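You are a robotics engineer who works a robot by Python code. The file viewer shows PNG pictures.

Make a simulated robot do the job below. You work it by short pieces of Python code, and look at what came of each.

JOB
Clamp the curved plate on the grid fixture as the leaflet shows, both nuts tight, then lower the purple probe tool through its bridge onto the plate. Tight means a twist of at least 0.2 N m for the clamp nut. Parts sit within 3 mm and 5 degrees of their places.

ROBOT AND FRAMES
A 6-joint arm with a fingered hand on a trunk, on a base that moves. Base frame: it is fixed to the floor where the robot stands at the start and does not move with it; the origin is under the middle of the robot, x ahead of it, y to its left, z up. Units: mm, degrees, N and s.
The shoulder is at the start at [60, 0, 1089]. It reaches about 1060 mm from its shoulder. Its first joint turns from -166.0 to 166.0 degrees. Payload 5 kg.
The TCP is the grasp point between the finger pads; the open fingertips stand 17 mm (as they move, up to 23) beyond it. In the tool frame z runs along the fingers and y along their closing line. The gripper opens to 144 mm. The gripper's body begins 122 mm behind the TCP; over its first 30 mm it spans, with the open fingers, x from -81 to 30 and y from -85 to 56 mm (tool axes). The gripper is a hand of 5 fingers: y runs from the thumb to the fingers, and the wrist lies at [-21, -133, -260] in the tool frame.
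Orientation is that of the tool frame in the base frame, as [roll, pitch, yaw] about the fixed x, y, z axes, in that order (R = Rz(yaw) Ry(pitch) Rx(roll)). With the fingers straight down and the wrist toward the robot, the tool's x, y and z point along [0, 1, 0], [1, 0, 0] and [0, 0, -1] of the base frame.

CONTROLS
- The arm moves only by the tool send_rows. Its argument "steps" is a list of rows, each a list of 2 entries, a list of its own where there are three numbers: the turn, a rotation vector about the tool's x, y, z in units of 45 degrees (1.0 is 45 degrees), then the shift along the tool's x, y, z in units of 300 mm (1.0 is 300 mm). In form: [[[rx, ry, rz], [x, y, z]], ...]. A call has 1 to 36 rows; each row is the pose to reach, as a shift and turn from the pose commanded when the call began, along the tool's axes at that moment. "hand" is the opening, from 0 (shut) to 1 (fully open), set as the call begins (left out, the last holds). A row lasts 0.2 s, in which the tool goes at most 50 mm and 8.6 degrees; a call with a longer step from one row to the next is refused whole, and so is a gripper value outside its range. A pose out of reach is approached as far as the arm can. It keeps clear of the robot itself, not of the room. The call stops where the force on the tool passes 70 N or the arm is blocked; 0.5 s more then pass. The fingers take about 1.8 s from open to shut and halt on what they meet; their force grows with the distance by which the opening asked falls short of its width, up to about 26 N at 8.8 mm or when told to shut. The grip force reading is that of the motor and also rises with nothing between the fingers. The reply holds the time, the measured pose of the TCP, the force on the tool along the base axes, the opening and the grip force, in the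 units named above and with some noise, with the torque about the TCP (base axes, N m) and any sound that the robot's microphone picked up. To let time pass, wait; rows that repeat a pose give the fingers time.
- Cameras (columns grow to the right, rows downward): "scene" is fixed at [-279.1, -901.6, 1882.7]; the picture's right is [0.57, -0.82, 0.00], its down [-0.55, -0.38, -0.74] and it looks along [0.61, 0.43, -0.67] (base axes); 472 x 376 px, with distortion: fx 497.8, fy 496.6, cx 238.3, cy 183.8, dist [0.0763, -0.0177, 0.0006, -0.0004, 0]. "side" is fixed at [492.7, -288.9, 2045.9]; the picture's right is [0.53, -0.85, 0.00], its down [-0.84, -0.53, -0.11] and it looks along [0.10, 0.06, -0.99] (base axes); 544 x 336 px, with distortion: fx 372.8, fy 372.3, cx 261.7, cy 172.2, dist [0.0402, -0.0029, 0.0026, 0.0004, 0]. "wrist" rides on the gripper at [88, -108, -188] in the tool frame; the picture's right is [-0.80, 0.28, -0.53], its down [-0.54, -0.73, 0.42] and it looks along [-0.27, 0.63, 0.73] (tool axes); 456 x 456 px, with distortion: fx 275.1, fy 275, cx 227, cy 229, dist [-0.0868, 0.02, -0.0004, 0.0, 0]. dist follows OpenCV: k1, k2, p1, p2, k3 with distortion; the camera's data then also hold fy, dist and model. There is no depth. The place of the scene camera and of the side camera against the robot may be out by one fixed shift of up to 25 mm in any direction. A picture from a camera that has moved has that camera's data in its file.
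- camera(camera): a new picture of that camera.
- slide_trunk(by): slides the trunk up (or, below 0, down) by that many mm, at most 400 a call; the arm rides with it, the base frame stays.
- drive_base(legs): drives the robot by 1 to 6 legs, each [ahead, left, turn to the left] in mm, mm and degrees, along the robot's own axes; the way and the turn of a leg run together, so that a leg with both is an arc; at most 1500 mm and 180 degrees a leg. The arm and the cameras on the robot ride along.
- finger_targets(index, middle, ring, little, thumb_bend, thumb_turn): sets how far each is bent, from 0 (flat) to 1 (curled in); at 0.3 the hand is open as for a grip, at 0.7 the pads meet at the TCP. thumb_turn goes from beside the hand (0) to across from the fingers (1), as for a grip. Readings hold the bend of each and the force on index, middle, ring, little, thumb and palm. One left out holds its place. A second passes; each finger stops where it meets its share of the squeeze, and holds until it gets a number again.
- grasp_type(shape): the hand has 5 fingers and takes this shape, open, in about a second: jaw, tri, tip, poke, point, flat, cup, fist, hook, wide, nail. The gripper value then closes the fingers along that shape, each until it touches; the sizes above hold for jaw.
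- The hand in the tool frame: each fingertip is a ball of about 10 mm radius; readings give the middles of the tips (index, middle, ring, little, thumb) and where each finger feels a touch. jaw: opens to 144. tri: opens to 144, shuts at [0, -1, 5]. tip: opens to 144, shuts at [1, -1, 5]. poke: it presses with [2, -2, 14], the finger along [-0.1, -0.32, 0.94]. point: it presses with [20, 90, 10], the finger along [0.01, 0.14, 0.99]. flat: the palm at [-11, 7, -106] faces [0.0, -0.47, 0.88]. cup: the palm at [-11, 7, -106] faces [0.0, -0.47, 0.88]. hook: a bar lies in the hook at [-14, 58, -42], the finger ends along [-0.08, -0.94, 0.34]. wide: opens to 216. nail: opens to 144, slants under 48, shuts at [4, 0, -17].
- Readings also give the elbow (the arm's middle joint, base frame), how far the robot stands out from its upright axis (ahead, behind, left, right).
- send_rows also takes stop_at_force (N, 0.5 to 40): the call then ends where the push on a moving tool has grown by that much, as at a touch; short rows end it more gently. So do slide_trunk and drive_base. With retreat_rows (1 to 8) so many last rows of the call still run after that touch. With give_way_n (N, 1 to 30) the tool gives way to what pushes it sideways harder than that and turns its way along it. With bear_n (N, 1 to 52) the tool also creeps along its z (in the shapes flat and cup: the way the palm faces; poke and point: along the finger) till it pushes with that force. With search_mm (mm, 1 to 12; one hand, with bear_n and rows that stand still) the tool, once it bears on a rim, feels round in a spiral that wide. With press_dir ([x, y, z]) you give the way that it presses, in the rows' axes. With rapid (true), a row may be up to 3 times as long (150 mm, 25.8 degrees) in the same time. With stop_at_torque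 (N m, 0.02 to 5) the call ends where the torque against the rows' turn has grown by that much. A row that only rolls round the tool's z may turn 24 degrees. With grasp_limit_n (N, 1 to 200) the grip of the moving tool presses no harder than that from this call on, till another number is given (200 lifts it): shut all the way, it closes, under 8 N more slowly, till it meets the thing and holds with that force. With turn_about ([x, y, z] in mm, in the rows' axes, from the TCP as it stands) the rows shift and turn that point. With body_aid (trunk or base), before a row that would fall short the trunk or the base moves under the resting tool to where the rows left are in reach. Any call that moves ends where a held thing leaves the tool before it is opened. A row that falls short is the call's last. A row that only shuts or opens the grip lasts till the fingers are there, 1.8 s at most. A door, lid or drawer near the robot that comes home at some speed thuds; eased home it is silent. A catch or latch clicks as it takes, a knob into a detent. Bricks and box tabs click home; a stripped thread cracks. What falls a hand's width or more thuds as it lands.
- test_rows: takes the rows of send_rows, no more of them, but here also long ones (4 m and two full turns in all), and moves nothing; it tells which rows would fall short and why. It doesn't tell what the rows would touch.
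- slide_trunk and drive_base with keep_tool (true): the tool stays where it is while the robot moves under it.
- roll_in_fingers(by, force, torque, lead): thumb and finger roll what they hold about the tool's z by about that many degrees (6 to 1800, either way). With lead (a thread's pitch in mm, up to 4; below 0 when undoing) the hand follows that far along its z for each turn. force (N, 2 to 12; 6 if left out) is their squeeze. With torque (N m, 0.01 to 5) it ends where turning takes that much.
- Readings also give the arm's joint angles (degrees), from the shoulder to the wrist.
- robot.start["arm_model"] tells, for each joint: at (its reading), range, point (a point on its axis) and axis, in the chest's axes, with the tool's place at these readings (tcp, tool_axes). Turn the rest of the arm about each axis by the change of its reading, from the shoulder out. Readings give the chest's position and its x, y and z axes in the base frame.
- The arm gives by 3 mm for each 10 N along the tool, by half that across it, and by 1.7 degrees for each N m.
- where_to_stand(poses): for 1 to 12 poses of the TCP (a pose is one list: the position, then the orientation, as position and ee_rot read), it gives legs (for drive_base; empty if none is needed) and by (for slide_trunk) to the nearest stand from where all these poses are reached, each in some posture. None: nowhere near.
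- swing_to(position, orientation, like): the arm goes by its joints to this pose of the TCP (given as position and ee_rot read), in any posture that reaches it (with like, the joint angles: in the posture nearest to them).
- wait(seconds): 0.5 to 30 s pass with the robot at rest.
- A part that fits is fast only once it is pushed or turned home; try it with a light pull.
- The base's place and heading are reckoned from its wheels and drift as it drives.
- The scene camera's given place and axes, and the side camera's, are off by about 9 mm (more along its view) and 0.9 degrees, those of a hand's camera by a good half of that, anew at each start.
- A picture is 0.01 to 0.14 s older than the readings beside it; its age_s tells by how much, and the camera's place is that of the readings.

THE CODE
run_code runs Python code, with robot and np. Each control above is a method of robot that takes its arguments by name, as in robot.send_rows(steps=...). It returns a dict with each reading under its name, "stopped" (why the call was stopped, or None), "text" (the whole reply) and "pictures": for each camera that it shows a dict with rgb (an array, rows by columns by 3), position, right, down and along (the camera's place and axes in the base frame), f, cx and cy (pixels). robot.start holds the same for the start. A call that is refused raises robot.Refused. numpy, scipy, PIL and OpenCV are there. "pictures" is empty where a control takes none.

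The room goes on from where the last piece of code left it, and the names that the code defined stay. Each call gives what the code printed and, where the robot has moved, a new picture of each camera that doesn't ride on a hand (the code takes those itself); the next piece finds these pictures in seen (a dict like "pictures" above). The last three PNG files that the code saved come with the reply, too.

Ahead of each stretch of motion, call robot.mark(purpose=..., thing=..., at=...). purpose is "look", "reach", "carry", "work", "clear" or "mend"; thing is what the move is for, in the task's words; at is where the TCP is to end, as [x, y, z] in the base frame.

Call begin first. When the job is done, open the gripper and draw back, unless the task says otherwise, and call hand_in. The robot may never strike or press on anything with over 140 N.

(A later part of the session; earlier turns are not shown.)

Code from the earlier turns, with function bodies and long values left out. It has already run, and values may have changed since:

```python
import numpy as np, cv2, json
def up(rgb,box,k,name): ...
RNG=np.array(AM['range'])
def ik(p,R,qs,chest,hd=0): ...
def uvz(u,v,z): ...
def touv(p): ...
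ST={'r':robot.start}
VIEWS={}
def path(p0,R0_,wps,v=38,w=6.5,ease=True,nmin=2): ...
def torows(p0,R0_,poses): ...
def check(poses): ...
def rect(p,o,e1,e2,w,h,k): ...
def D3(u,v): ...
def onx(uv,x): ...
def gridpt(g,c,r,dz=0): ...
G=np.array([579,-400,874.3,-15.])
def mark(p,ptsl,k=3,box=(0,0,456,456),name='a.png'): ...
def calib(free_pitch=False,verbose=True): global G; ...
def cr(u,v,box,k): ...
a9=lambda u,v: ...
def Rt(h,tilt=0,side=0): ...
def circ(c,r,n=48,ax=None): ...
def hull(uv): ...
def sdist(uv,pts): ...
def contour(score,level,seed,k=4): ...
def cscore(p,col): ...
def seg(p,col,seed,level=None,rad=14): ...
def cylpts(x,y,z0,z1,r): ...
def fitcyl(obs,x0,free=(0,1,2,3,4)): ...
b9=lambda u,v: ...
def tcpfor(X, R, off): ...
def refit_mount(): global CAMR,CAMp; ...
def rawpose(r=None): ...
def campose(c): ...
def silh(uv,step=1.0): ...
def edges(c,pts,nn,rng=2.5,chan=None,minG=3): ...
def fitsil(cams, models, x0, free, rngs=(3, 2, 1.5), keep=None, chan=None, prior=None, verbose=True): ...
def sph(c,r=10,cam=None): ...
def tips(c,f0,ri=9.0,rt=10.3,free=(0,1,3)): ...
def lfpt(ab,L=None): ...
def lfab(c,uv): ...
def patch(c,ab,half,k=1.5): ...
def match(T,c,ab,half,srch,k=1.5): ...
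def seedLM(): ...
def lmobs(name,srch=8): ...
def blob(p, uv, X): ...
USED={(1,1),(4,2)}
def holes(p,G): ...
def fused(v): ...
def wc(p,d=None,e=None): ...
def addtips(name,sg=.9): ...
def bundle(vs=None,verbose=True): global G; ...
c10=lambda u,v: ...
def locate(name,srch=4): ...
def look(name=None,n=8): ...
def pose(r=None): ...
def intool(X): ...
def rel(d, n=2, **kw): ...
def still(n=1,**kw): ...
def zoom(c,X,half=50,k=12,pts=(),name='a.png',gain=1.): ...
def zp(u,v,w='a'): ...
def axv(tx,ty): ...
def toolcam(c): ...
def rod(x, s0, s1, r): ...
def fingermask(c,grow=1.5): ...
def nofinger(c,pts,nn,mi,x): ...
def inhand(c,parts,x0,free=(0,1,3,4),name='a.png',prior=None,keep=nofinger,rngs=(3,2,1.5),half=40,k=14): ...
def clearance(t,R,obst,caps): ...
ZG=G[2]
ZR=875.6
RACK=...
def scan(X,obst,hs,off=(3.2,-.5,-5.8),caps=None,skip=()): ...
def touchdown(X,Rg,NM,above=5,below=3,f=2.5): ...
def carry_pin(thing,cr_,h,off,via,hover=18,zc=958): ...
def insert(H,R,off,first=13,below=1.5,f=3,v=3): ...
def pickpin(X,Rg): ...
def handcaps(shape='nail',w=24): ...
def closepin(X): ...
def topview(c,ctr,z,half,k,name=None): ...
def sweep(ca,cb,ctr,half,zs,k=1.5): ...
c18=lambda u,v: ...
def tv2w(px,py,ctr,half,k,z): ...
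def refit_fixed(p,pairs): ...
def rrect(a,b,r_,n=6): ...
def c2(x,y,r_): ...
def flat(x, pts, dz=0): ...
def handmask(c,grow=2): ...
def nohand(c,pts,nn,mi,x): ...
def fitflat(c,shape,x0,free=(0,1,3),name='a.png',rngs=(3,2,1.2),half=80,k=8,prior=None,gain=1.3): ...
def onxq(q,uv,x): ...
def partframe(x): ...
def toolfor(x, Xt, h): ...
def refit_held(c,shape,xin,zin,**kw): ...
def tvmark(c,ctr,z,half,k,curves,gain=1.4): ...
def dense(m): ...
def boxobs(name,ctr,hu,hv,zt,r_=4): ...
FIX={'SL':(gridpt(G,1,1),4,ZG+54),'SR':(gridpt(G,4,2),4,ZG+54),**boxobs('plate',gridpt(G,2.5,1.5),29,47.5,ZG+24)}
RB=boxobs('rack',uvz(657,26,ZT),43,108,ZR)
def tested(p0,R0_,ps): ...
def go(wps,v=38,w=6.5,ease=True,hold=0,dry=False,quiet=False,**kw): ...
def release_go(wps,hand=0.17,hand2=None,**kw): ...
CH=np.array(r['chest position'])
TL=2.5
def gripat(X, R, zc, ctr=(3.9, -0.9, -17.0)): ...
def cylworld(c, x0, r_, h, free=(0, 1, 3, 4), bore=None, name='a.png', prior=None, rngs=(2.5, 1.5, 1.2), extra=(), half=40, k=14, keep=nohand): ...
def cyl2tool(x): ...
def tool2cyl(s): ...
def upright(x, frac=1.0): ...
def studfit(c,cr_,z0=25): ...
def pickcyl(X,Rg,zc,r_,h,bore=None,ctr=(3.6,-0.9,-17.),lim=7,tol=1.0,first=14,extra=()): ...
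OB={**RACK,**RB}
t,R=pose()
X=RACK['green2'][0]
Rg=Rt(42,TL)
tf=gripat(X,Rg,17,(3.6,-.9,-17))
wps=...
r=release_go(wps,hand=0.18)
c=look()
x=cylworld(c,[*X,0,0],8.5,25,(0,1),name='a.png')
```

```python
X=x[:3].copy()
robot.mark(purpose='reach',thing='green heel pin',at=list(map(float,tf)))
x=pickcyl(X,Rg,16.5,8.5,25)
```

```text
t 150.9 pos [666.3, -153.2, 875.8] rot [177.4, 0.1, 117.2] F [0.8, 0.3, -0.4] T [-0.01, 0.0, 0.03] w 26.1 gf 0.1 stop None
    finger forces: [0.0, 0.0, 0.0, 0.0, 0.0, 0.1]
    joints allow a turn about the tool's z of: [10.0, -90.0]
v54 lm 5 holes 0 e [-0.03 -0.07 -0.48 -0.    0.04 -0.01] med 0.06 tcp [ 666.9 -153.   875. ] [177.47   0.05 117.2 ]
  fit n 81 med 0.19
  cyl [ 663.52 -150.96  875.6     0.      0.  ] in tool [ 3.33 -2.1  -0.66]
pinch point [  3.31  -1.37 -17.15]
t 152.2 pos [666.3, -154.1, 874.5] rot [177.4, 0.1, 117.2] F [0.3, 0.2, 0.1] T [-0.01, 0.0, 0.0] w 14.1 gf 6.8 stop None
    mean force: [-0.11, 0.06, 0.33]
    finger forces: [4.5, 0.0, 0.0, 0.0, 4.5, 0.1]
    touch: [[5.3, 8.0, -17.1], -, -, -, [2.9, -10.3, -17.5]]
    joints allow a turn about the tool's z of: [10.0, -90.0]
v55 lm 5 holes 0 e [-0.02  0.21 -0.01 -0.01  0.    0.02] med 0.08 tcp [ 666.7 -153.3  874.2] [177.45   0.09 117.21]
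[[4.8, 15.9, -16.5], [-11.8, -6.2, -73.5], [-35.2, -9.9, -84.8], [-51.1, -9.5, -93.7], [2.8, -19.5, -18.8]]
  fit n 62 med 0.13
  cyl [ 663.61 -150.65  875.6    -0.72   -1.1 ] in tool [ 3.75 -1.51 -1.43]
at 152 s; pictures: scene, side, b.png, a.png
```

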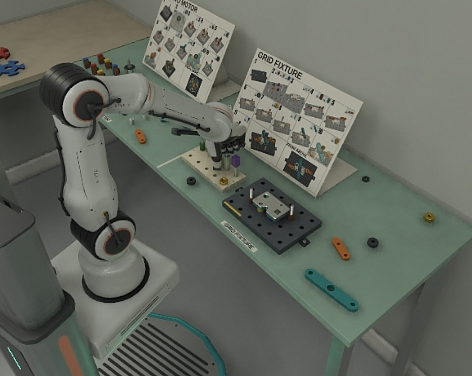

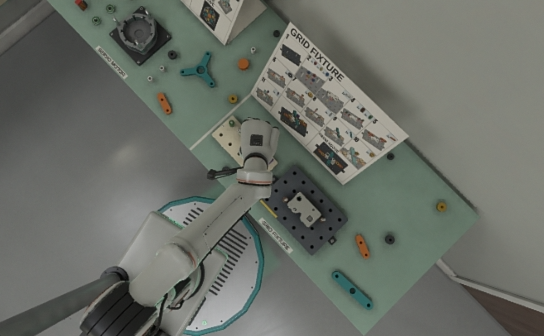

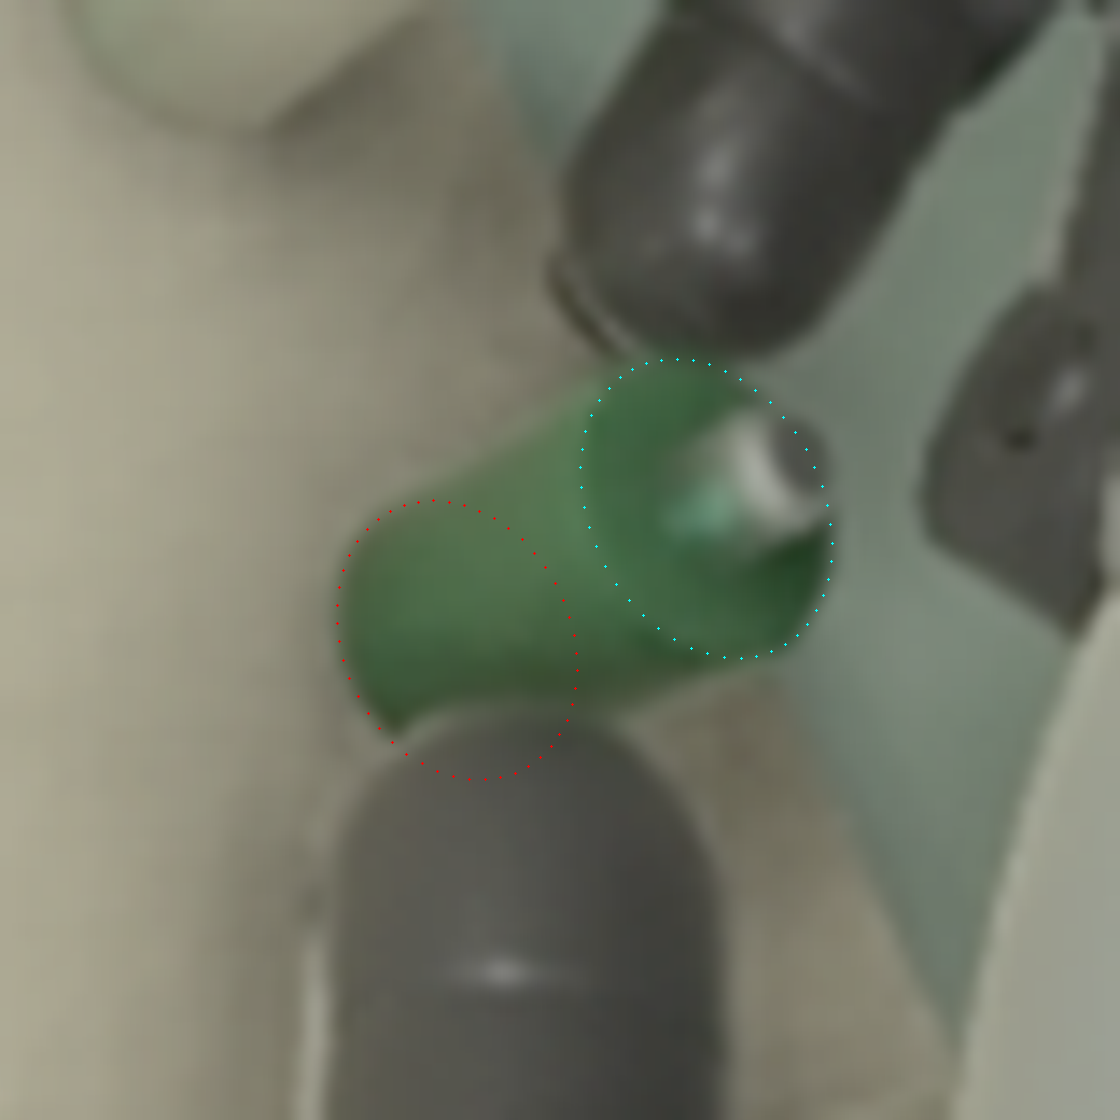

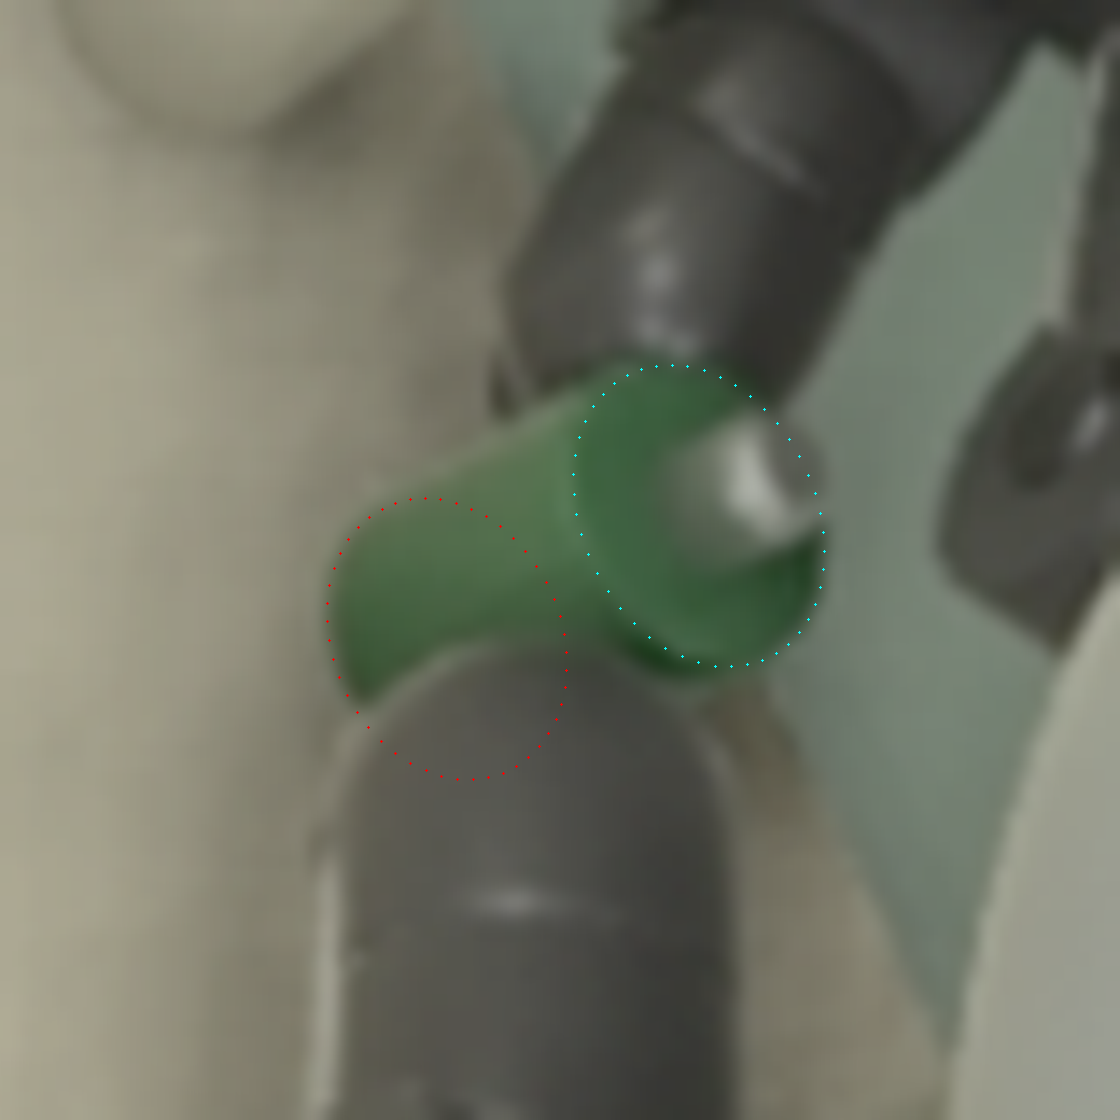

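```python
HELD=cyl2tool(x);t,R0_=pose()
R=Rt(35,TL);H=gridpt(G,0,1);tf=tcpfor(H,R,HELD[0])
wps=[(t+[0,0,16],R0_,7),(np.r_[t[:2],950],R0_,25),(uvz(662,-50,975),Rt(38,TL)),(np.r_[tf[:2],948],R,25),(tf+[0,0,19],R,18)]
go(wps,dry=True)
robot.mark(purpose='carry',thing='green heel pin',at=list(map(float,tf)))
r=go(wps,quiet=True)
c=look();print(r['fingertips'],'hole in tool',intool(H).round(2));up(c['rgb'],(0,0,456,456),2,'c.png')
x=cylworld(c,tool2cyl(HELD),8.5,25,(0,1,3,4),extra=[(-11,0,4.6)]);print(x[:3]-H)
```

```text
rows 16 ikerr 0.0 maxdq 6 minJ2 -17.0 minJ6 33.0 maxJ4 137.0 qend [  38.  -11.    0.  137.   38.   51. -106.]
t 155.9 pos [581.1, -302.6, 898.6] rot [177.8, -0.1, 109.9] F [-0.1, -0.5, -0.3] T [-0.02, 0.01, -0.03] w 13.3 gf 7.1 stop None
    finger forces: [5.7, 0.0, 0.0, 0.0, 5.6, 0.0]
    touch: [[5.3, 8.4, -15.8], -, -, -, [2.3, -10.1, -17.6]]
    joints allow a turn about the tool's z of: [20.0, -70.0]
v56 lm 66 holes 4 e [-0.02  0.01 -0.48 -0.    0.06  0.04] med 0.13 tcp [ 581.7 -302.5  897.9] [177.78  -0.15 109.96]
[[3.8, 14.5, -15.6], [-13.0, -2.6, -83.1], [-35.4, -6.5, -92.1], [-52.1, -7.5, -99.7], [2.9, -19.0, -18.2]] hole in tool [ 4.09 -2.42 18.38]
  fit n 89 med 0.31
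  cyl [ 578.68 -299.57  899.27    0.46   -1.33] in tool [ 3.82 -1.77 -1.44]
[-0.00605143 -0.33997038 19.83184515]
at 156 s; pictures: scene, side, c.png, a.png
```

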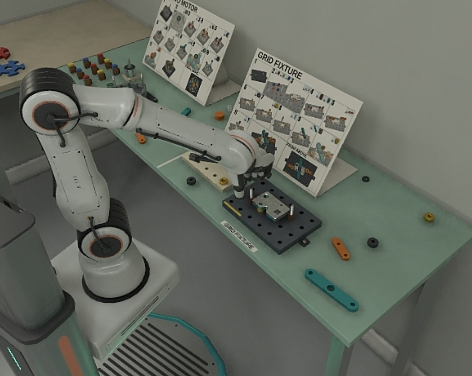

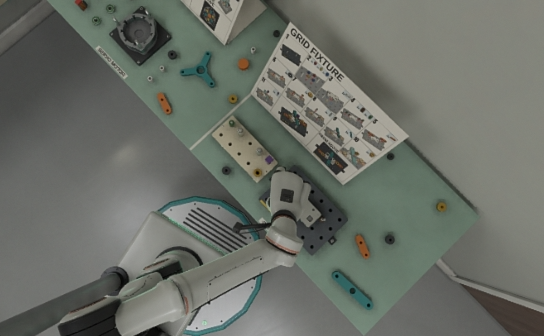

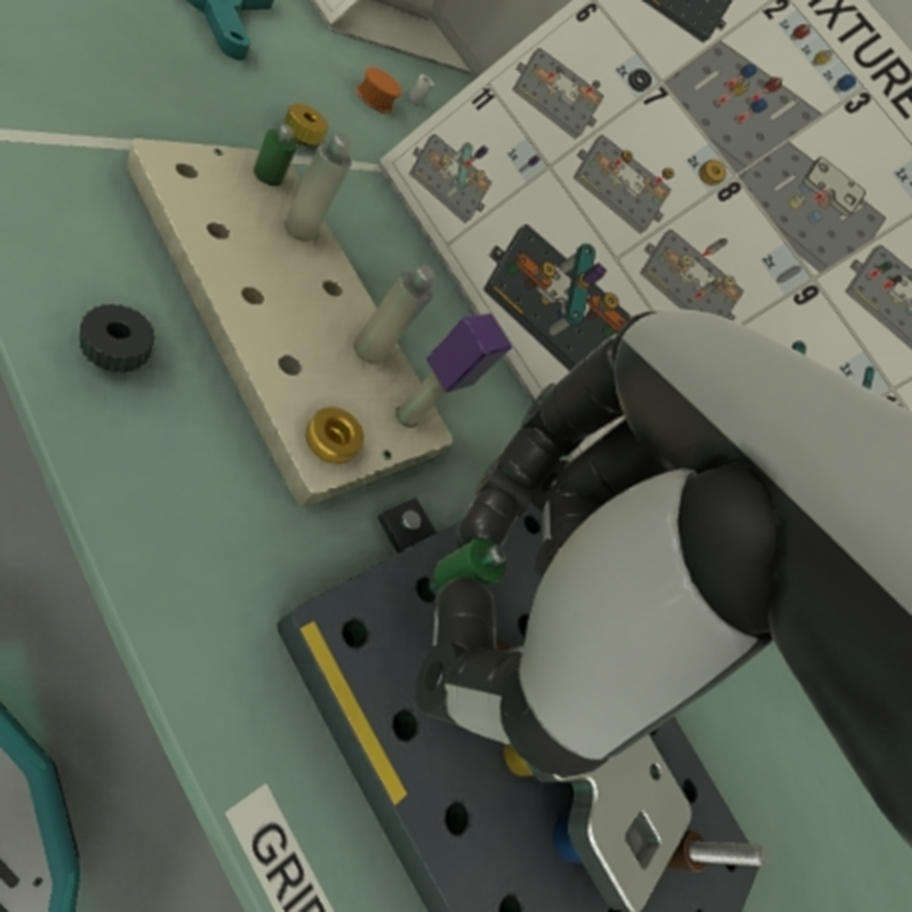

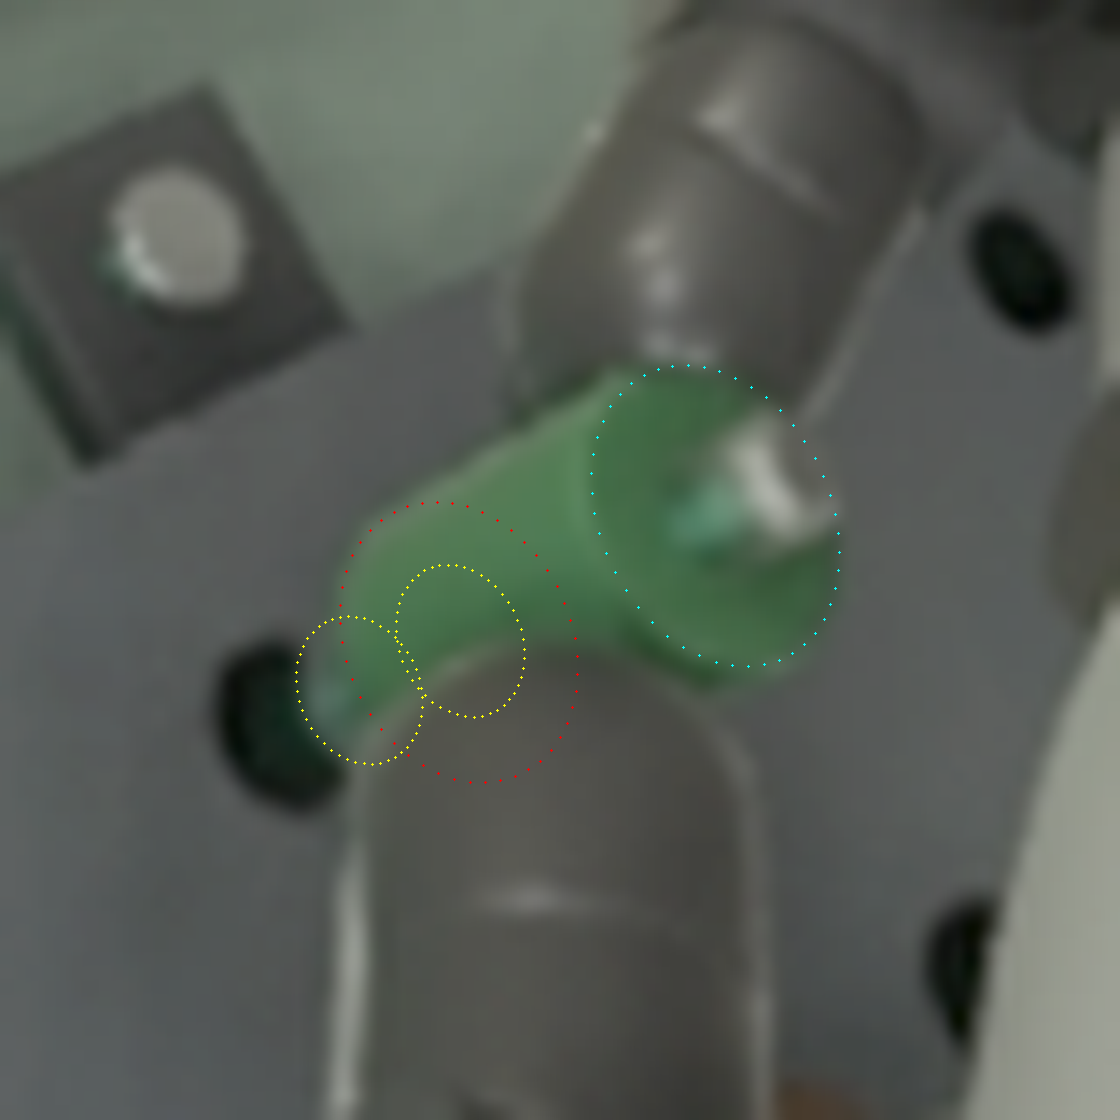

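```python
HELD=cyl2tool(x);Ru=upright(x,.6)
c=insert(H,Ru,HELD[0],first=13,below=1.5,f=3,v=3.5)
x=cylworld(c,tool2cyl(HELD),8.5,25,(0,1,3,4));print(x[:3]-H)
```

```text
t 158.2 pos [581.5, -302.6, 878.5] rot [177.5, 0.8, 110.0] F [0.9, 0.8, 2.0] T [0.01, 0.0, 0.0] w 13.2 gf 7.4 stop stopped in row 7: the force on the tool changed by as much as was asked; the commanded pose now lies on the row's line, as far along as the tool got
    finger forces: [6.3, 0.0, 0.1, 0.0, 6.6, 0.0]
    touch: [[4.7, 8.5, -17.1], -, -, -, [2.5, -9.7, -17.6]]
    joints allow a turn about the tool's z of: [20.0, -80.0]
    stopped in row 7: the force on the tool changed by as much as was asked; the commanded pose now lies on the row's line, as far along as the tool got
v57 lm 60 holes 2 e [-0.28  0.39 -0.77  0.04  0.05  0.02] med 0.12 tcp [ 581.9 -302.1  877.8] [177.55   0.72 109.96]
[[3.8, 14.5, -15.6], [-13.0, -2.6, -83.1], [-35.4, -6.5, -92.1], [-52.1, -7.5, -99.7], [3.3, -18.7, -18.9]] target in tool [ 3.75 -2.02 -1.76]
  fit n 51 med 0.3
  cyl [ 579.15 -298.82  879.13    1.12   -2.59] in tool [ 3.98 -1.46 -1.43]
[ 0.46750763  0.40978961 -0.31322485]
at 158 s; pictures: scene, side, a.png
```

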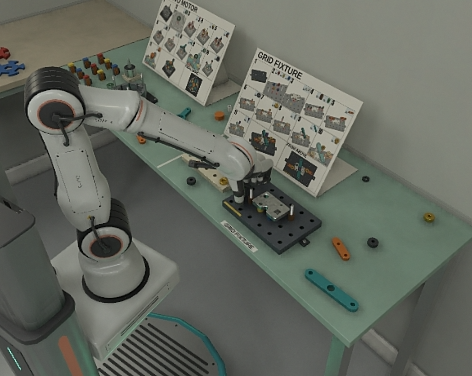

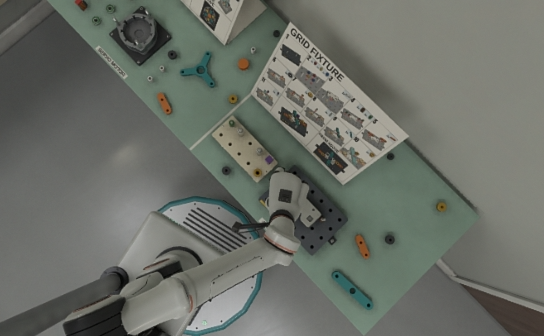

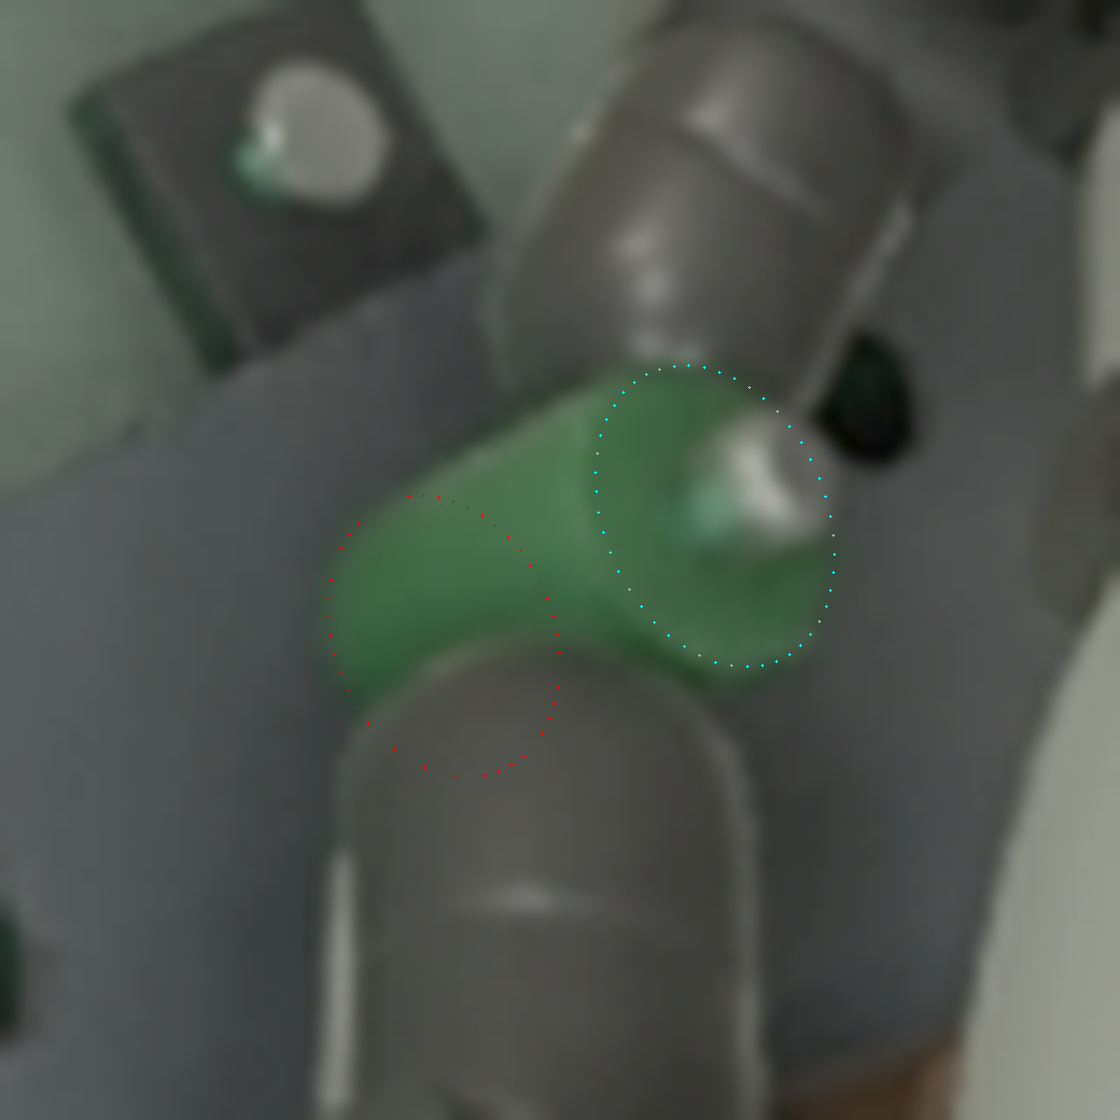

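```python
USED.add((0,1));FIX['hL']=(gridpt(G,0,1),8.7,ZG+25);FIX['hL_t']=(gridpt(G,0,1),3.5,ZG+32)
RACK.pop('green2');RACK.pop('green2_t')
x1=fitsil([wc(VIEWS['v53']),wc(VIEWS['v56'])],[lambda x:cylpts(x[0],x[1],ZR,ZR+25,8.5)],[*RACK['green1'][0][:2]],(0,1));print(x1-RACK['green1'][0][:2])
t,R=pose();X=np.r_[x1,ZR];Rg=Rt(40,TL);tf=gripat(X,Rg,17,(3.6,-.9,-17))
ST['thing']='green heel pin';ST['next']='second green heel pin'
wps=[(t+[0,0,14],R,7),(np.r_[t[:2],942],R,25),(uvz(655,-60,968),Rt(38,TL)),(uvz(672,55,966),Rg),(np.r_[tf[:2],945],Rg,25),(tf+[0,0,27],Rg,16)]
r=release_go(wps,hand=0.18)
c=look();print(r['fingertips']);up(c['rgb'],(0,0,456,456),2,'c.png')
x=cylworld(c,[*X,0,0],8.5,25,(0,1),name='a.png');print(x[:3]-X)
```

```text
fit n 161 med 0.15
[-0.0153607 -0.0224974]
rows 16 ikerr 0.0 maxdq 8 minJ2 -17.0 minJ6 26.0 maxJ4 138.0 qend [ -3.  -4.   0. 129.  32.  26. -61.]
t 159.7 pos [581.6, -302.6, 878.0] rot [177.5, 0.8, 110.0] F [-0.8, 0.6, -0.6] T [0.02, -0.02, -0.01] w 26.4 gf 0.1 stop None
    mean force: [0.04, 0.07, 0.47]
    finger forces: [0.0, 0.0, 0.0, 0.0, 0.0, 0.0]
    joints allow a turn about the tool's z of: [20.0, -80.0]
t 163.7 pos [687.7, -72.4, 903.5] rot [177.7, 0.3, 114.7] F [0.4, 0.5, 0.6] T [0.01, 0.0, -0.01] w 26.4 gf 0.0 stop None
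    finger forces: [0.0, 0.1, 0.1, 0.1, 0.1, 0.0]
    joints allow a turn about the tool's z of: [0.0, -100.0]
v58 lm 0 holes 0 e [0. 0. 0. 0. 0. 0.] med 0 tcp [687.7 -73.1 902.8] [177.64   0.27 114.74]
[[2.7, 24.6, -16.7], [-11.9, -6.1, -67.4], [-35.9, -10.6, -79.2], [-51.8, -11.8, -88.8], [2.4, -24.1, -18.0]]
  fit n 89 med 0.12
  cyl [686.15 -70.65 875.6    0.     0.  ] in tool [ 2.99 -1.53 27.16]
[ 1.25365369 -0.98604973  0.        ]
at 164 s; pictures: scene, side, c.png, a.png
```

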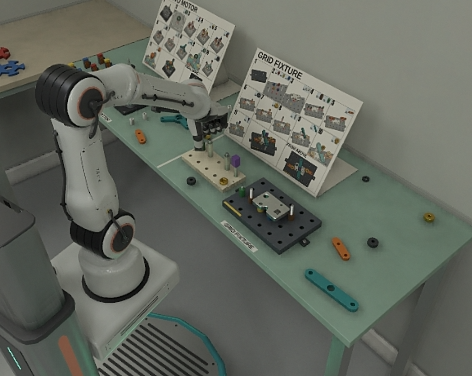

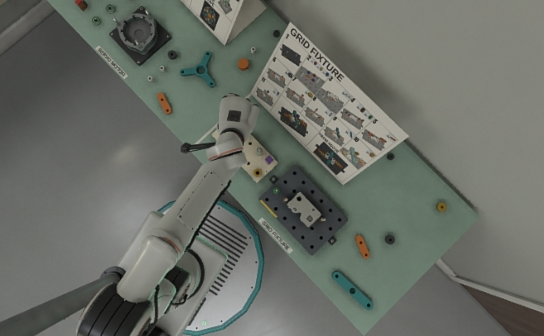

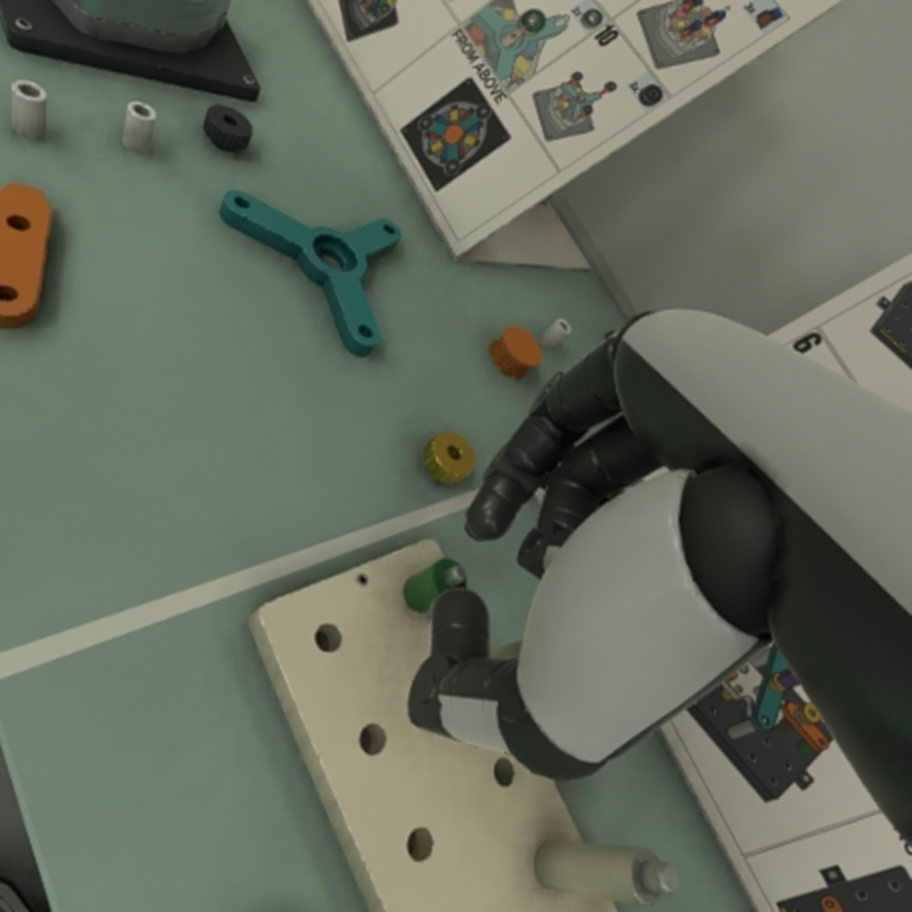

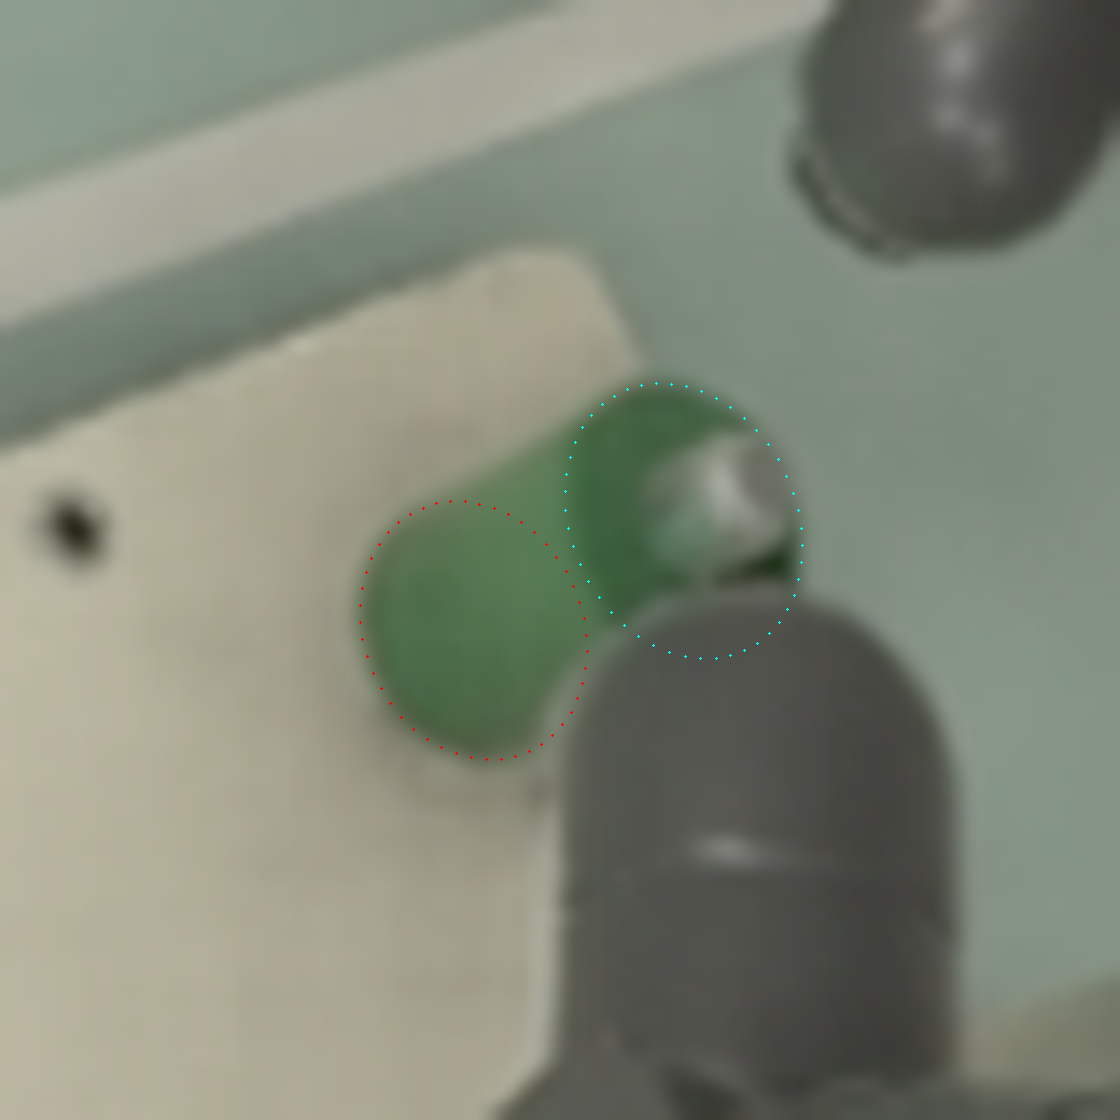

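```python
X=x[:3].copy()
x=pickcyl(X,Rg,16.5,8.5,25)
```

```text
t 165.5 pos [688.3, -72.5, 875.0] rot [177.4, -0.5, 115.2] F [0.3, 0.4, -0.2] T [0.04, 0.0, 0.01] w 26.4 gf 0.1 stop None
    finger forces: [0.1, 0.0, 0.1, 0.1, 0.1, 0.1]
    joints allow a turn about the tool's z of: [0.0, -100.0]
v59 lm 0 holes 0 e [0. 0. 0. 0. 0. 0.] med 0 tcp [689.  -72.6 874.2] [177.39  -0.45 115.22]
  fit n 83 med 0.18
  cyl [685.41 -69.98 875.6    0.     0.  ] in tool [ 3.96 -2.1  -1.45]
pinch point [  4.09  -1.34 -17.93]
t 166.8 pos [688.4, -72.5, 875.1] rot [177.3, -0.3, 115.4] F [-0.1, -0.6, -0.7] T [-0.03, 0.0, 0.0] w 13.9 gf 6.4 stop None
    mean force: [-0.09, 0.31, 0.2]
    finger forces: [4.7, 0.1, 0.0, 0.1, 4.7, 0.0]
    touch: [[5.0, 7.2, -16.5], -, -, -, [3.0, -10.1, -17.8]]
    joints allow a turn about the tool's z of: [0.0, -100.0]
v60 lm 0 holes 0 e [0. 0. 0. 0. 0. 0.] med 0 tcp [689.3 -72.6 874.4] [177.32  -0.33 115.33]
[[4.3, 15.9, -16.0], [-12.6, -5.8, -73.6], [-34.8, -10.0, -83.6], [-51.2, -9.8, -92.2], [2.7, -18.8, -17.6]]
  fit n 66 med 0.17
  cyl [686.17 -69.84 875.6   -0.24  -1.07] in tool [ 3.86 -1.58 -1.23]
at 167 s; pictures: scene, side, b.png, a.png
```

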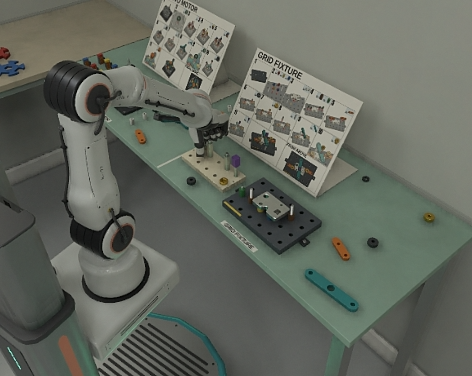

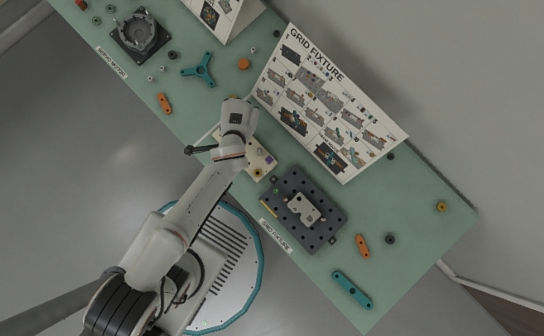

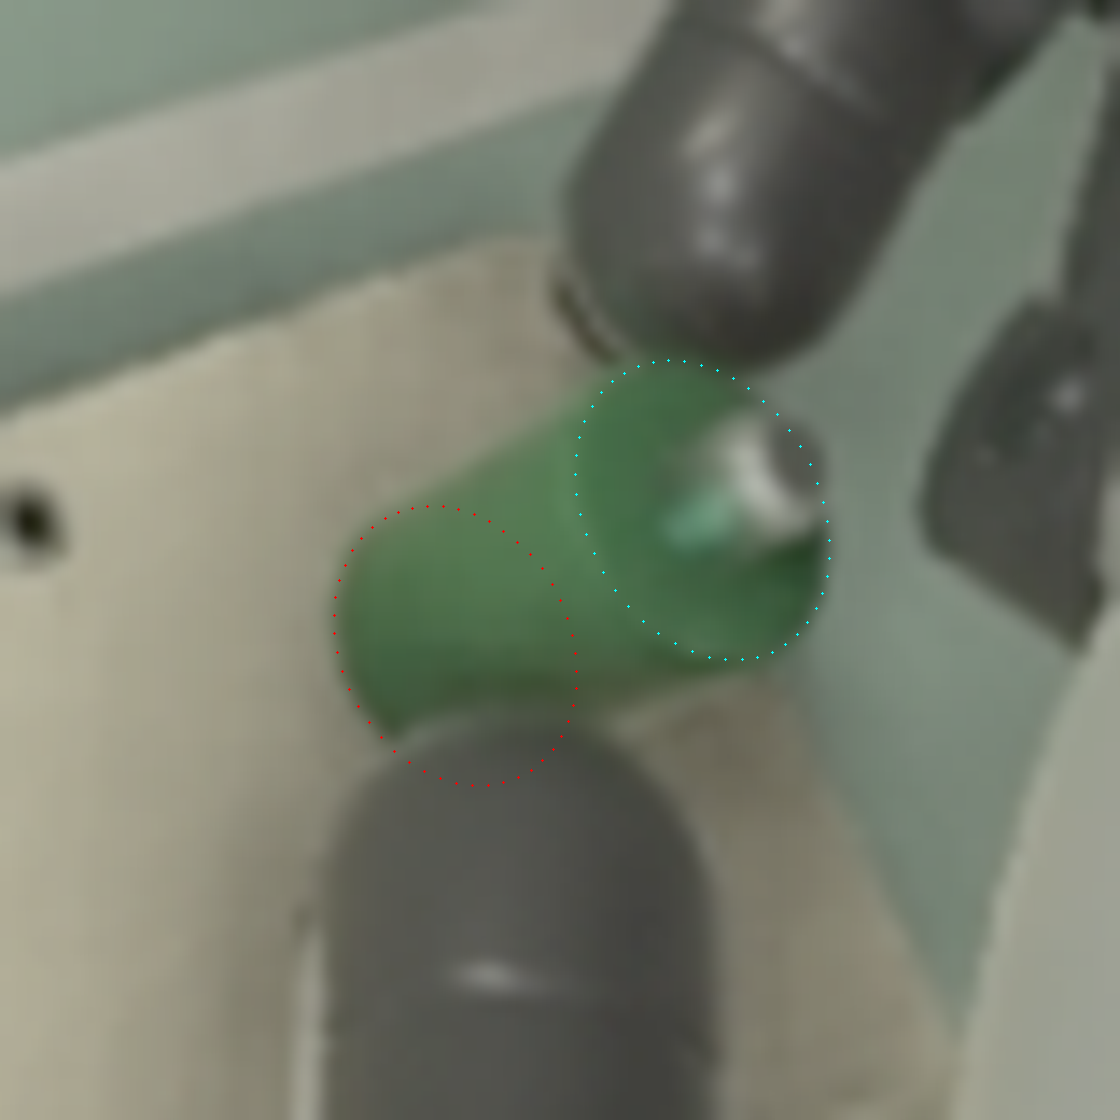

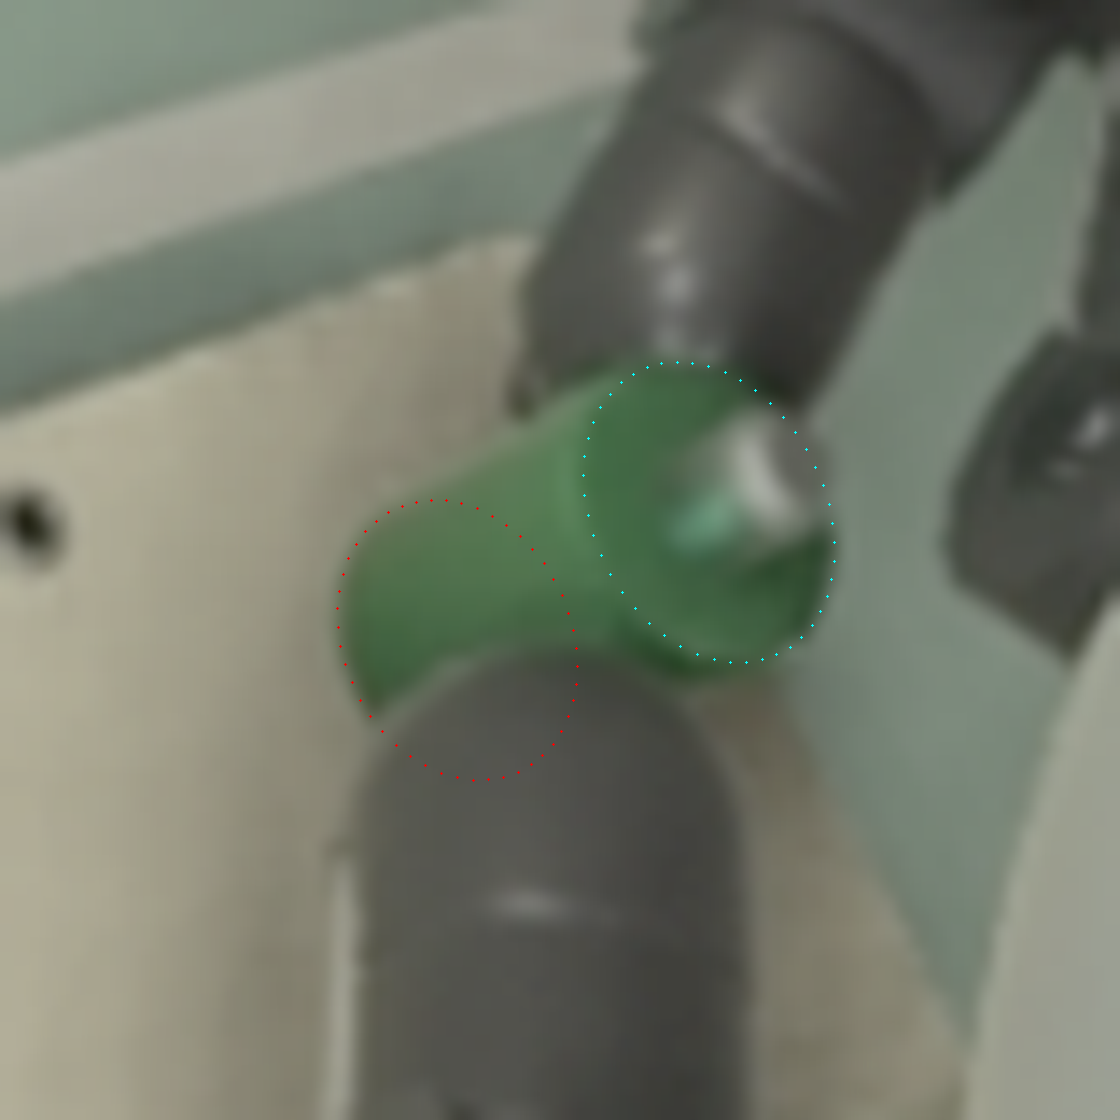

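```python
print(RNG)
def sweepH(P,hs,q):
    for h in hs:
        q2,e=ik(P,Rt(h,TL),q,CH)[:2]
        print(h,np.round(q2),np.round(e,1));q=q2
q=np.array(ST['r']['joint_angles']) if 'joint_angles' in ST['r'] else None
print(ST['r'].keys())
```

```text
[[-164.  164.]
 [ -84.  118.]
 [   0.    0.]
 [   2.  147.]
 [-164.  164.]
 [-164.  164.]
 [-172.  172.]]
dict_keys(['stopped', 'text', 'time_s', 'position', 'ee_rot', 'contact_force', 'mean force', 'ft_torque', 'gripper_width', 'gripper_force', 'shape', 'bend', 'finger forces', 'fingertips', 'touch', 'joint angles', 'elbow', "joints allow a turn about the tool's z of", 'trunk travel left (down, up)', 'robot x, y, heading', 'stands out', 'chest position', 'chest axes', 'pictures'])
at 167 s; pictures: none, as the robot has not moved
```

```python
q00=np.array(ST['r']['joint angles'],float)
def sweepH(P,hs,q):
    for h in hs:
        q2,e=ik(P,Rt(h,TL),q,CH)
        print('  ',h,np.round(q2),np.round(e,1));q=q2
for nm,P in (('strap2',uvz(571,316,856)),('SL',gridpt(G,1,1,21)),('SLhi',gridpt(G,1,1,70)),('strap1',uvz(714,-443,856))):
    print(nm)
    sweepH(P,[45,60,75,90,105,120,135,150,165,180],q00)
    sweepH(P,[30,15,0,-15,-30,-45,-60,-75,-90,-105,-120],q00)
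```

```text
strap2
   45 [-36.   5.   0. 127. -26.  12.  25.] 0.0
   60 [-31.   6.   0. 125.  37.  16. -55.] 0.0
   75 [-27.   9.   0. 122.  48.  29. -87.] 0.0
   90 [ -24.   13.    0.  116.   44.   43. -104.] 0.0
   105 [ -22.   18.    0.  109.   36.   57. -117.] 0.0
   120 [ -21.   23.    0.  102.   27.   71. -129.] 0.0
   135 [ -22.   29.    0.   94.   18.   83. -141.] 0.0
   150 [ -23.   34.    0.   85.    8.   96. -153.] 0.0
   165 [ -26.   39.    0.   77.   -3.  108. -167.] 0.0
   180 [ -30.   40.    0.   74.  -11.  112. -172.] 33.0
   30 [ -42.    6.    0.  126.  132.  -24. -100.] 0.0
   15 [-46.   8.   0. 122. 133. -39. -79.] 0.0
   0 [-50.  12.   0. 117. 140. -53. -64.] 0.0
   -15 [-52.  17.   0. 111. 150. -67. -51.] 0.0
   -30 [-52.  22.   0. 103. 160. -80. -38.] 0.0
   -45 [-52.  25.   0. 101. 164. -86. -25.] 25.0
   -60 [-52.  26.   0. 102. 164. -86. -12.] 69.5
   -75 [-51.  26.   0. 104. 164. -84.  -1.] 114.7
   -90 [-49.  26.   0. 107. 164. -81.  10.] 158.9
   -105 [-48.  25.   0. 109. 164. -75.  21.] 200.5
   -120 [-48.  24.   0. 113. 164. -69.  33.] 238.1
SL
   45 [  45.   -5.    0.  130.   32.   64. -122.] 0.0
   60 [  45.    1.    0.  124.   24.   75. -135.] 0.0
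   75 [  43.    6.    0.  117.   16.   86. -147.] 0.0
   90 [  41.   11.    0.  111.    7.   95. -158.] 0.0
   105 [  38.   15.    0.  106.   -3.  104. -170.] 0.0
   120 [  32.   17.    0.  103.  -10.  106. -172.] 37.3
   135 [  24.   16.    0.  104.  -16.  104. -172.] 79.4
   150 [  17.   15.    0.  107.  -22.  101. -172.] 119.0
   165 [  10.   14.    0.  111.  -28.   96. -172.] 154.4
   180 [   4.   12.    0.  117.  -35.   90. -172.] 184.3
   30 [  43.  -11.    0.  136.   37.   51. -106.] 0.0
   15 [ 39. -17.   0. 141.  38.  38. -85.] 0.0
   0 [ 33. -21.   0. 144.  26.  25. -51.] 0.0
   -15 [ 25. -23.   0. 146. -15.  21.   8.] 0.0
   -30 [ 17. -22.   0. 145. -49.  31.  52.] 0.0
   -45 [ 10. -18.   0. 142. -62.  46.  73.] 0.0
   -60 [  6. -13.   0. 138. -66.  60.  84.] 0.0
   -75 [  4.  -7.   0. 132. -66.  72.  92.] 0.0
   -90 [  3.  -1.   0. 126. -65.  84.  98.] 0.0
   -105 [  4.   5.   0. 119. -64.  94. 102.] 0.0
   -120 [  6.  10.   0. 113. -62. 103. 107.] 0.0
SLhi
   45 [  45.   -9.    0.  126.   26.   70. -117.] 0.0
   60 [  45.   -3.    0.  120.   20.   82. -131.] 0.0
   75 [  43.    3.    0.  114.   12.   92. -145.] 0.0
   90 [  41.    8.    0.  108.    3.  103. -158.] 0.0
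   105 [  38.   12.    0.  102.   -7.  112. -171.] 0.0
   120 [  31.   13.    0.  101.  -13.  113. -172.] 42.7
   135 [  24.   13.    0.  102.  -19.  110. -172.] 87.3
   150 [  17.   11.    0.  105.  -24.  106. -172.] 129.2
   165 [  10.    9.    0.  110.  -30.  101. -172.] 166.9
   180 [   3.    7.    0.  116.  -37.   95. -172.] 199.3
   30 [  43.  -15.    0.  132.   30.   58. -100.] 0.0
   15 [ 39. -21.   0. 137.  28.  45. -77.] 0.0
   0 [ 33. -25.   0. 140.  15.  34. -44.] 0.0
   -15 [ 25. -27.   0. 141. -15.  31.   2.] 0.0
   -30 [ 17. -26.   0. 141. -42.  39.  40.] 0.0
   -45 [ 10. -22.   0. 138. -57.  53.  62.] 0.0
   -60 [  6. -17.   0. 134. -63.  67.  75.] 0.0
   -75 [  4. -11.   0. 128. -66.  79.  83.] 0.0
   -90 [  3.  -5.   0. 122. -67.  91.  90.] 0.0
   -105 [  4.   1.   0. 116. -66. 101.  95.] 0.0
   -120 [  6.   6.   0. 110. -66. 111. 100.] 0.0
strap1
   45 [  63.   32.    0.   88.   19.   82. -136.] 0.0
   60 [  62.   38.    0.   79.    9.   96. -149.] 0.0
   75 [  60.   43.    0.   70.   -2.  109. -163.] 0.0
   90 [  57.   46.    0.   65.  -11.  117. -172.] 21.1
   105 [  52.   43.    0.   68.  -16.  112. -172.] 74.2
   120 [  47.   40.    0.   74.  -21.  106. -172.] 123.0
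   135 [  41.   36.    0.   82.  -27.   98. -172.] 166.0
   150 [  36.   33.    0.   91.  -35.   89. -172.] 201.1
   165 [  31.   30.    0.  101.  -44.   79. -172.] 226.7
   180 [  29.   27.    0.  112.  -55.   69. -172.] 241.7
   30 [  64.   26.    0.   97.   29.   68. -124.] 0.0
   15 [  63.   21.    0.  105.   37.   54. -111.] 0.0
   0 [ 61.  16.   0. 111.  43.  40. -97.] 0.0
   -15 [ 58.  13.   0. 117.  44.  26. -77.] 0.0
   -30 [ 53.  10.   0. 120.  23.  14. -36.] 0.0
   -45 [ 48.  10.   0. 121. -38.  15.  39.] 0.0
   -60 [ 44.  11.   0. 119. -61.  28.  69.] 0.0
   -75 [ 40.  14.   0. 115. -66.  43.  81.] 0.0
   -90 [ 37.  18.   0. 109. -67.  57.  87.] 0.0
   -105 [ 35.  23.   0. 102. -66.  71.  91.] 0.0
   -120 [ 35.  28.   0.  94. -66.  85.  94.] 0.0
at 167 s; pictures: none, as the robot has not moved
```

```python
HELD=cyl2tool(x);t,R0_=pose()
R=Rt(12,TL);H=gridpt(G,5,2);tf=tcpfor(H,R,HELD[0])
wps=[(t+[0,0,16],R0_,7),(np.r_[t[:2],948],R0_,25),(uvz(679,30,976),Rt(36,TL)),(uvz(679,-260,972),Rt(17,TL)),(np.r_[tf[:2],945],R,25),(tf+[0,0,19],R,18)]
go(wps,dry=True)
robot.mark(purpose='carry',thing='second green heel pin',at=list(map(float,tf)))
r=go(wps,quiet=True)
RACK.pop('green1');RACK.pop('green1_t')
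c=look();print(r['fingertips'],'hole in tool',intool(H).round(2));up(c['rgb'],(0,0,456,456),2,'c.png')
x=cylworld(c,tool2cyl(HELD),8.5,25,(0,1,3,4),extra=[(-11,0,4.6)]);print(x[:3]-H)
```

```text
rows 23 ikerr 0.0 maxdq 7 minJ2 -16.0 minJ6 23.0 maxJ4 131.0 qend [  57.    3.    0.  122.   38.   48. -102.]
t 172.5 pos [567.6, -507.7, 899.0] rot [177.3, 0.1, 87.0] F [0.3, 0.2, -0.8] T [-0.02, 0.02, -0.02] w 13.2 gf 6.8 stop None
    finger forces: [5.7, 0.0, 0.0, 0.1, 5.7, 0.0]
    touch: [[5.2, 8.2, -17.4], -, -, -, [3.4, -9.8, -18.5]]
    joints allow a turn about the tool's z of: [30.0, -80.0]
v61 lm 27 holes 9 e [-0.5   0.79  0.19 -0.02 -0.06 -0.02] med 0.22 tcp [ 567.  -506.3  899.1] [177.27   0.16  86.96]
[[4.3, 15.9, -16.0], [-12.3, -3.8, -82.6], [-35.1, -6.7, -92.9], [-51.6, -8.7, -100.2], [2.7, -18.8, -17.6]] hole in tool [ 3.54 -1.8  19.55]
  fit n 85 med 0.23
  cyl [ 565.56 -501.77  900.2    -1.49   -0.21] in tool [ 4.49 -1.67 -1.23]
[-0.79983458  1.04507615 20.75990459]
at 172 s; pictures: scene, side, c.png, a.png
```

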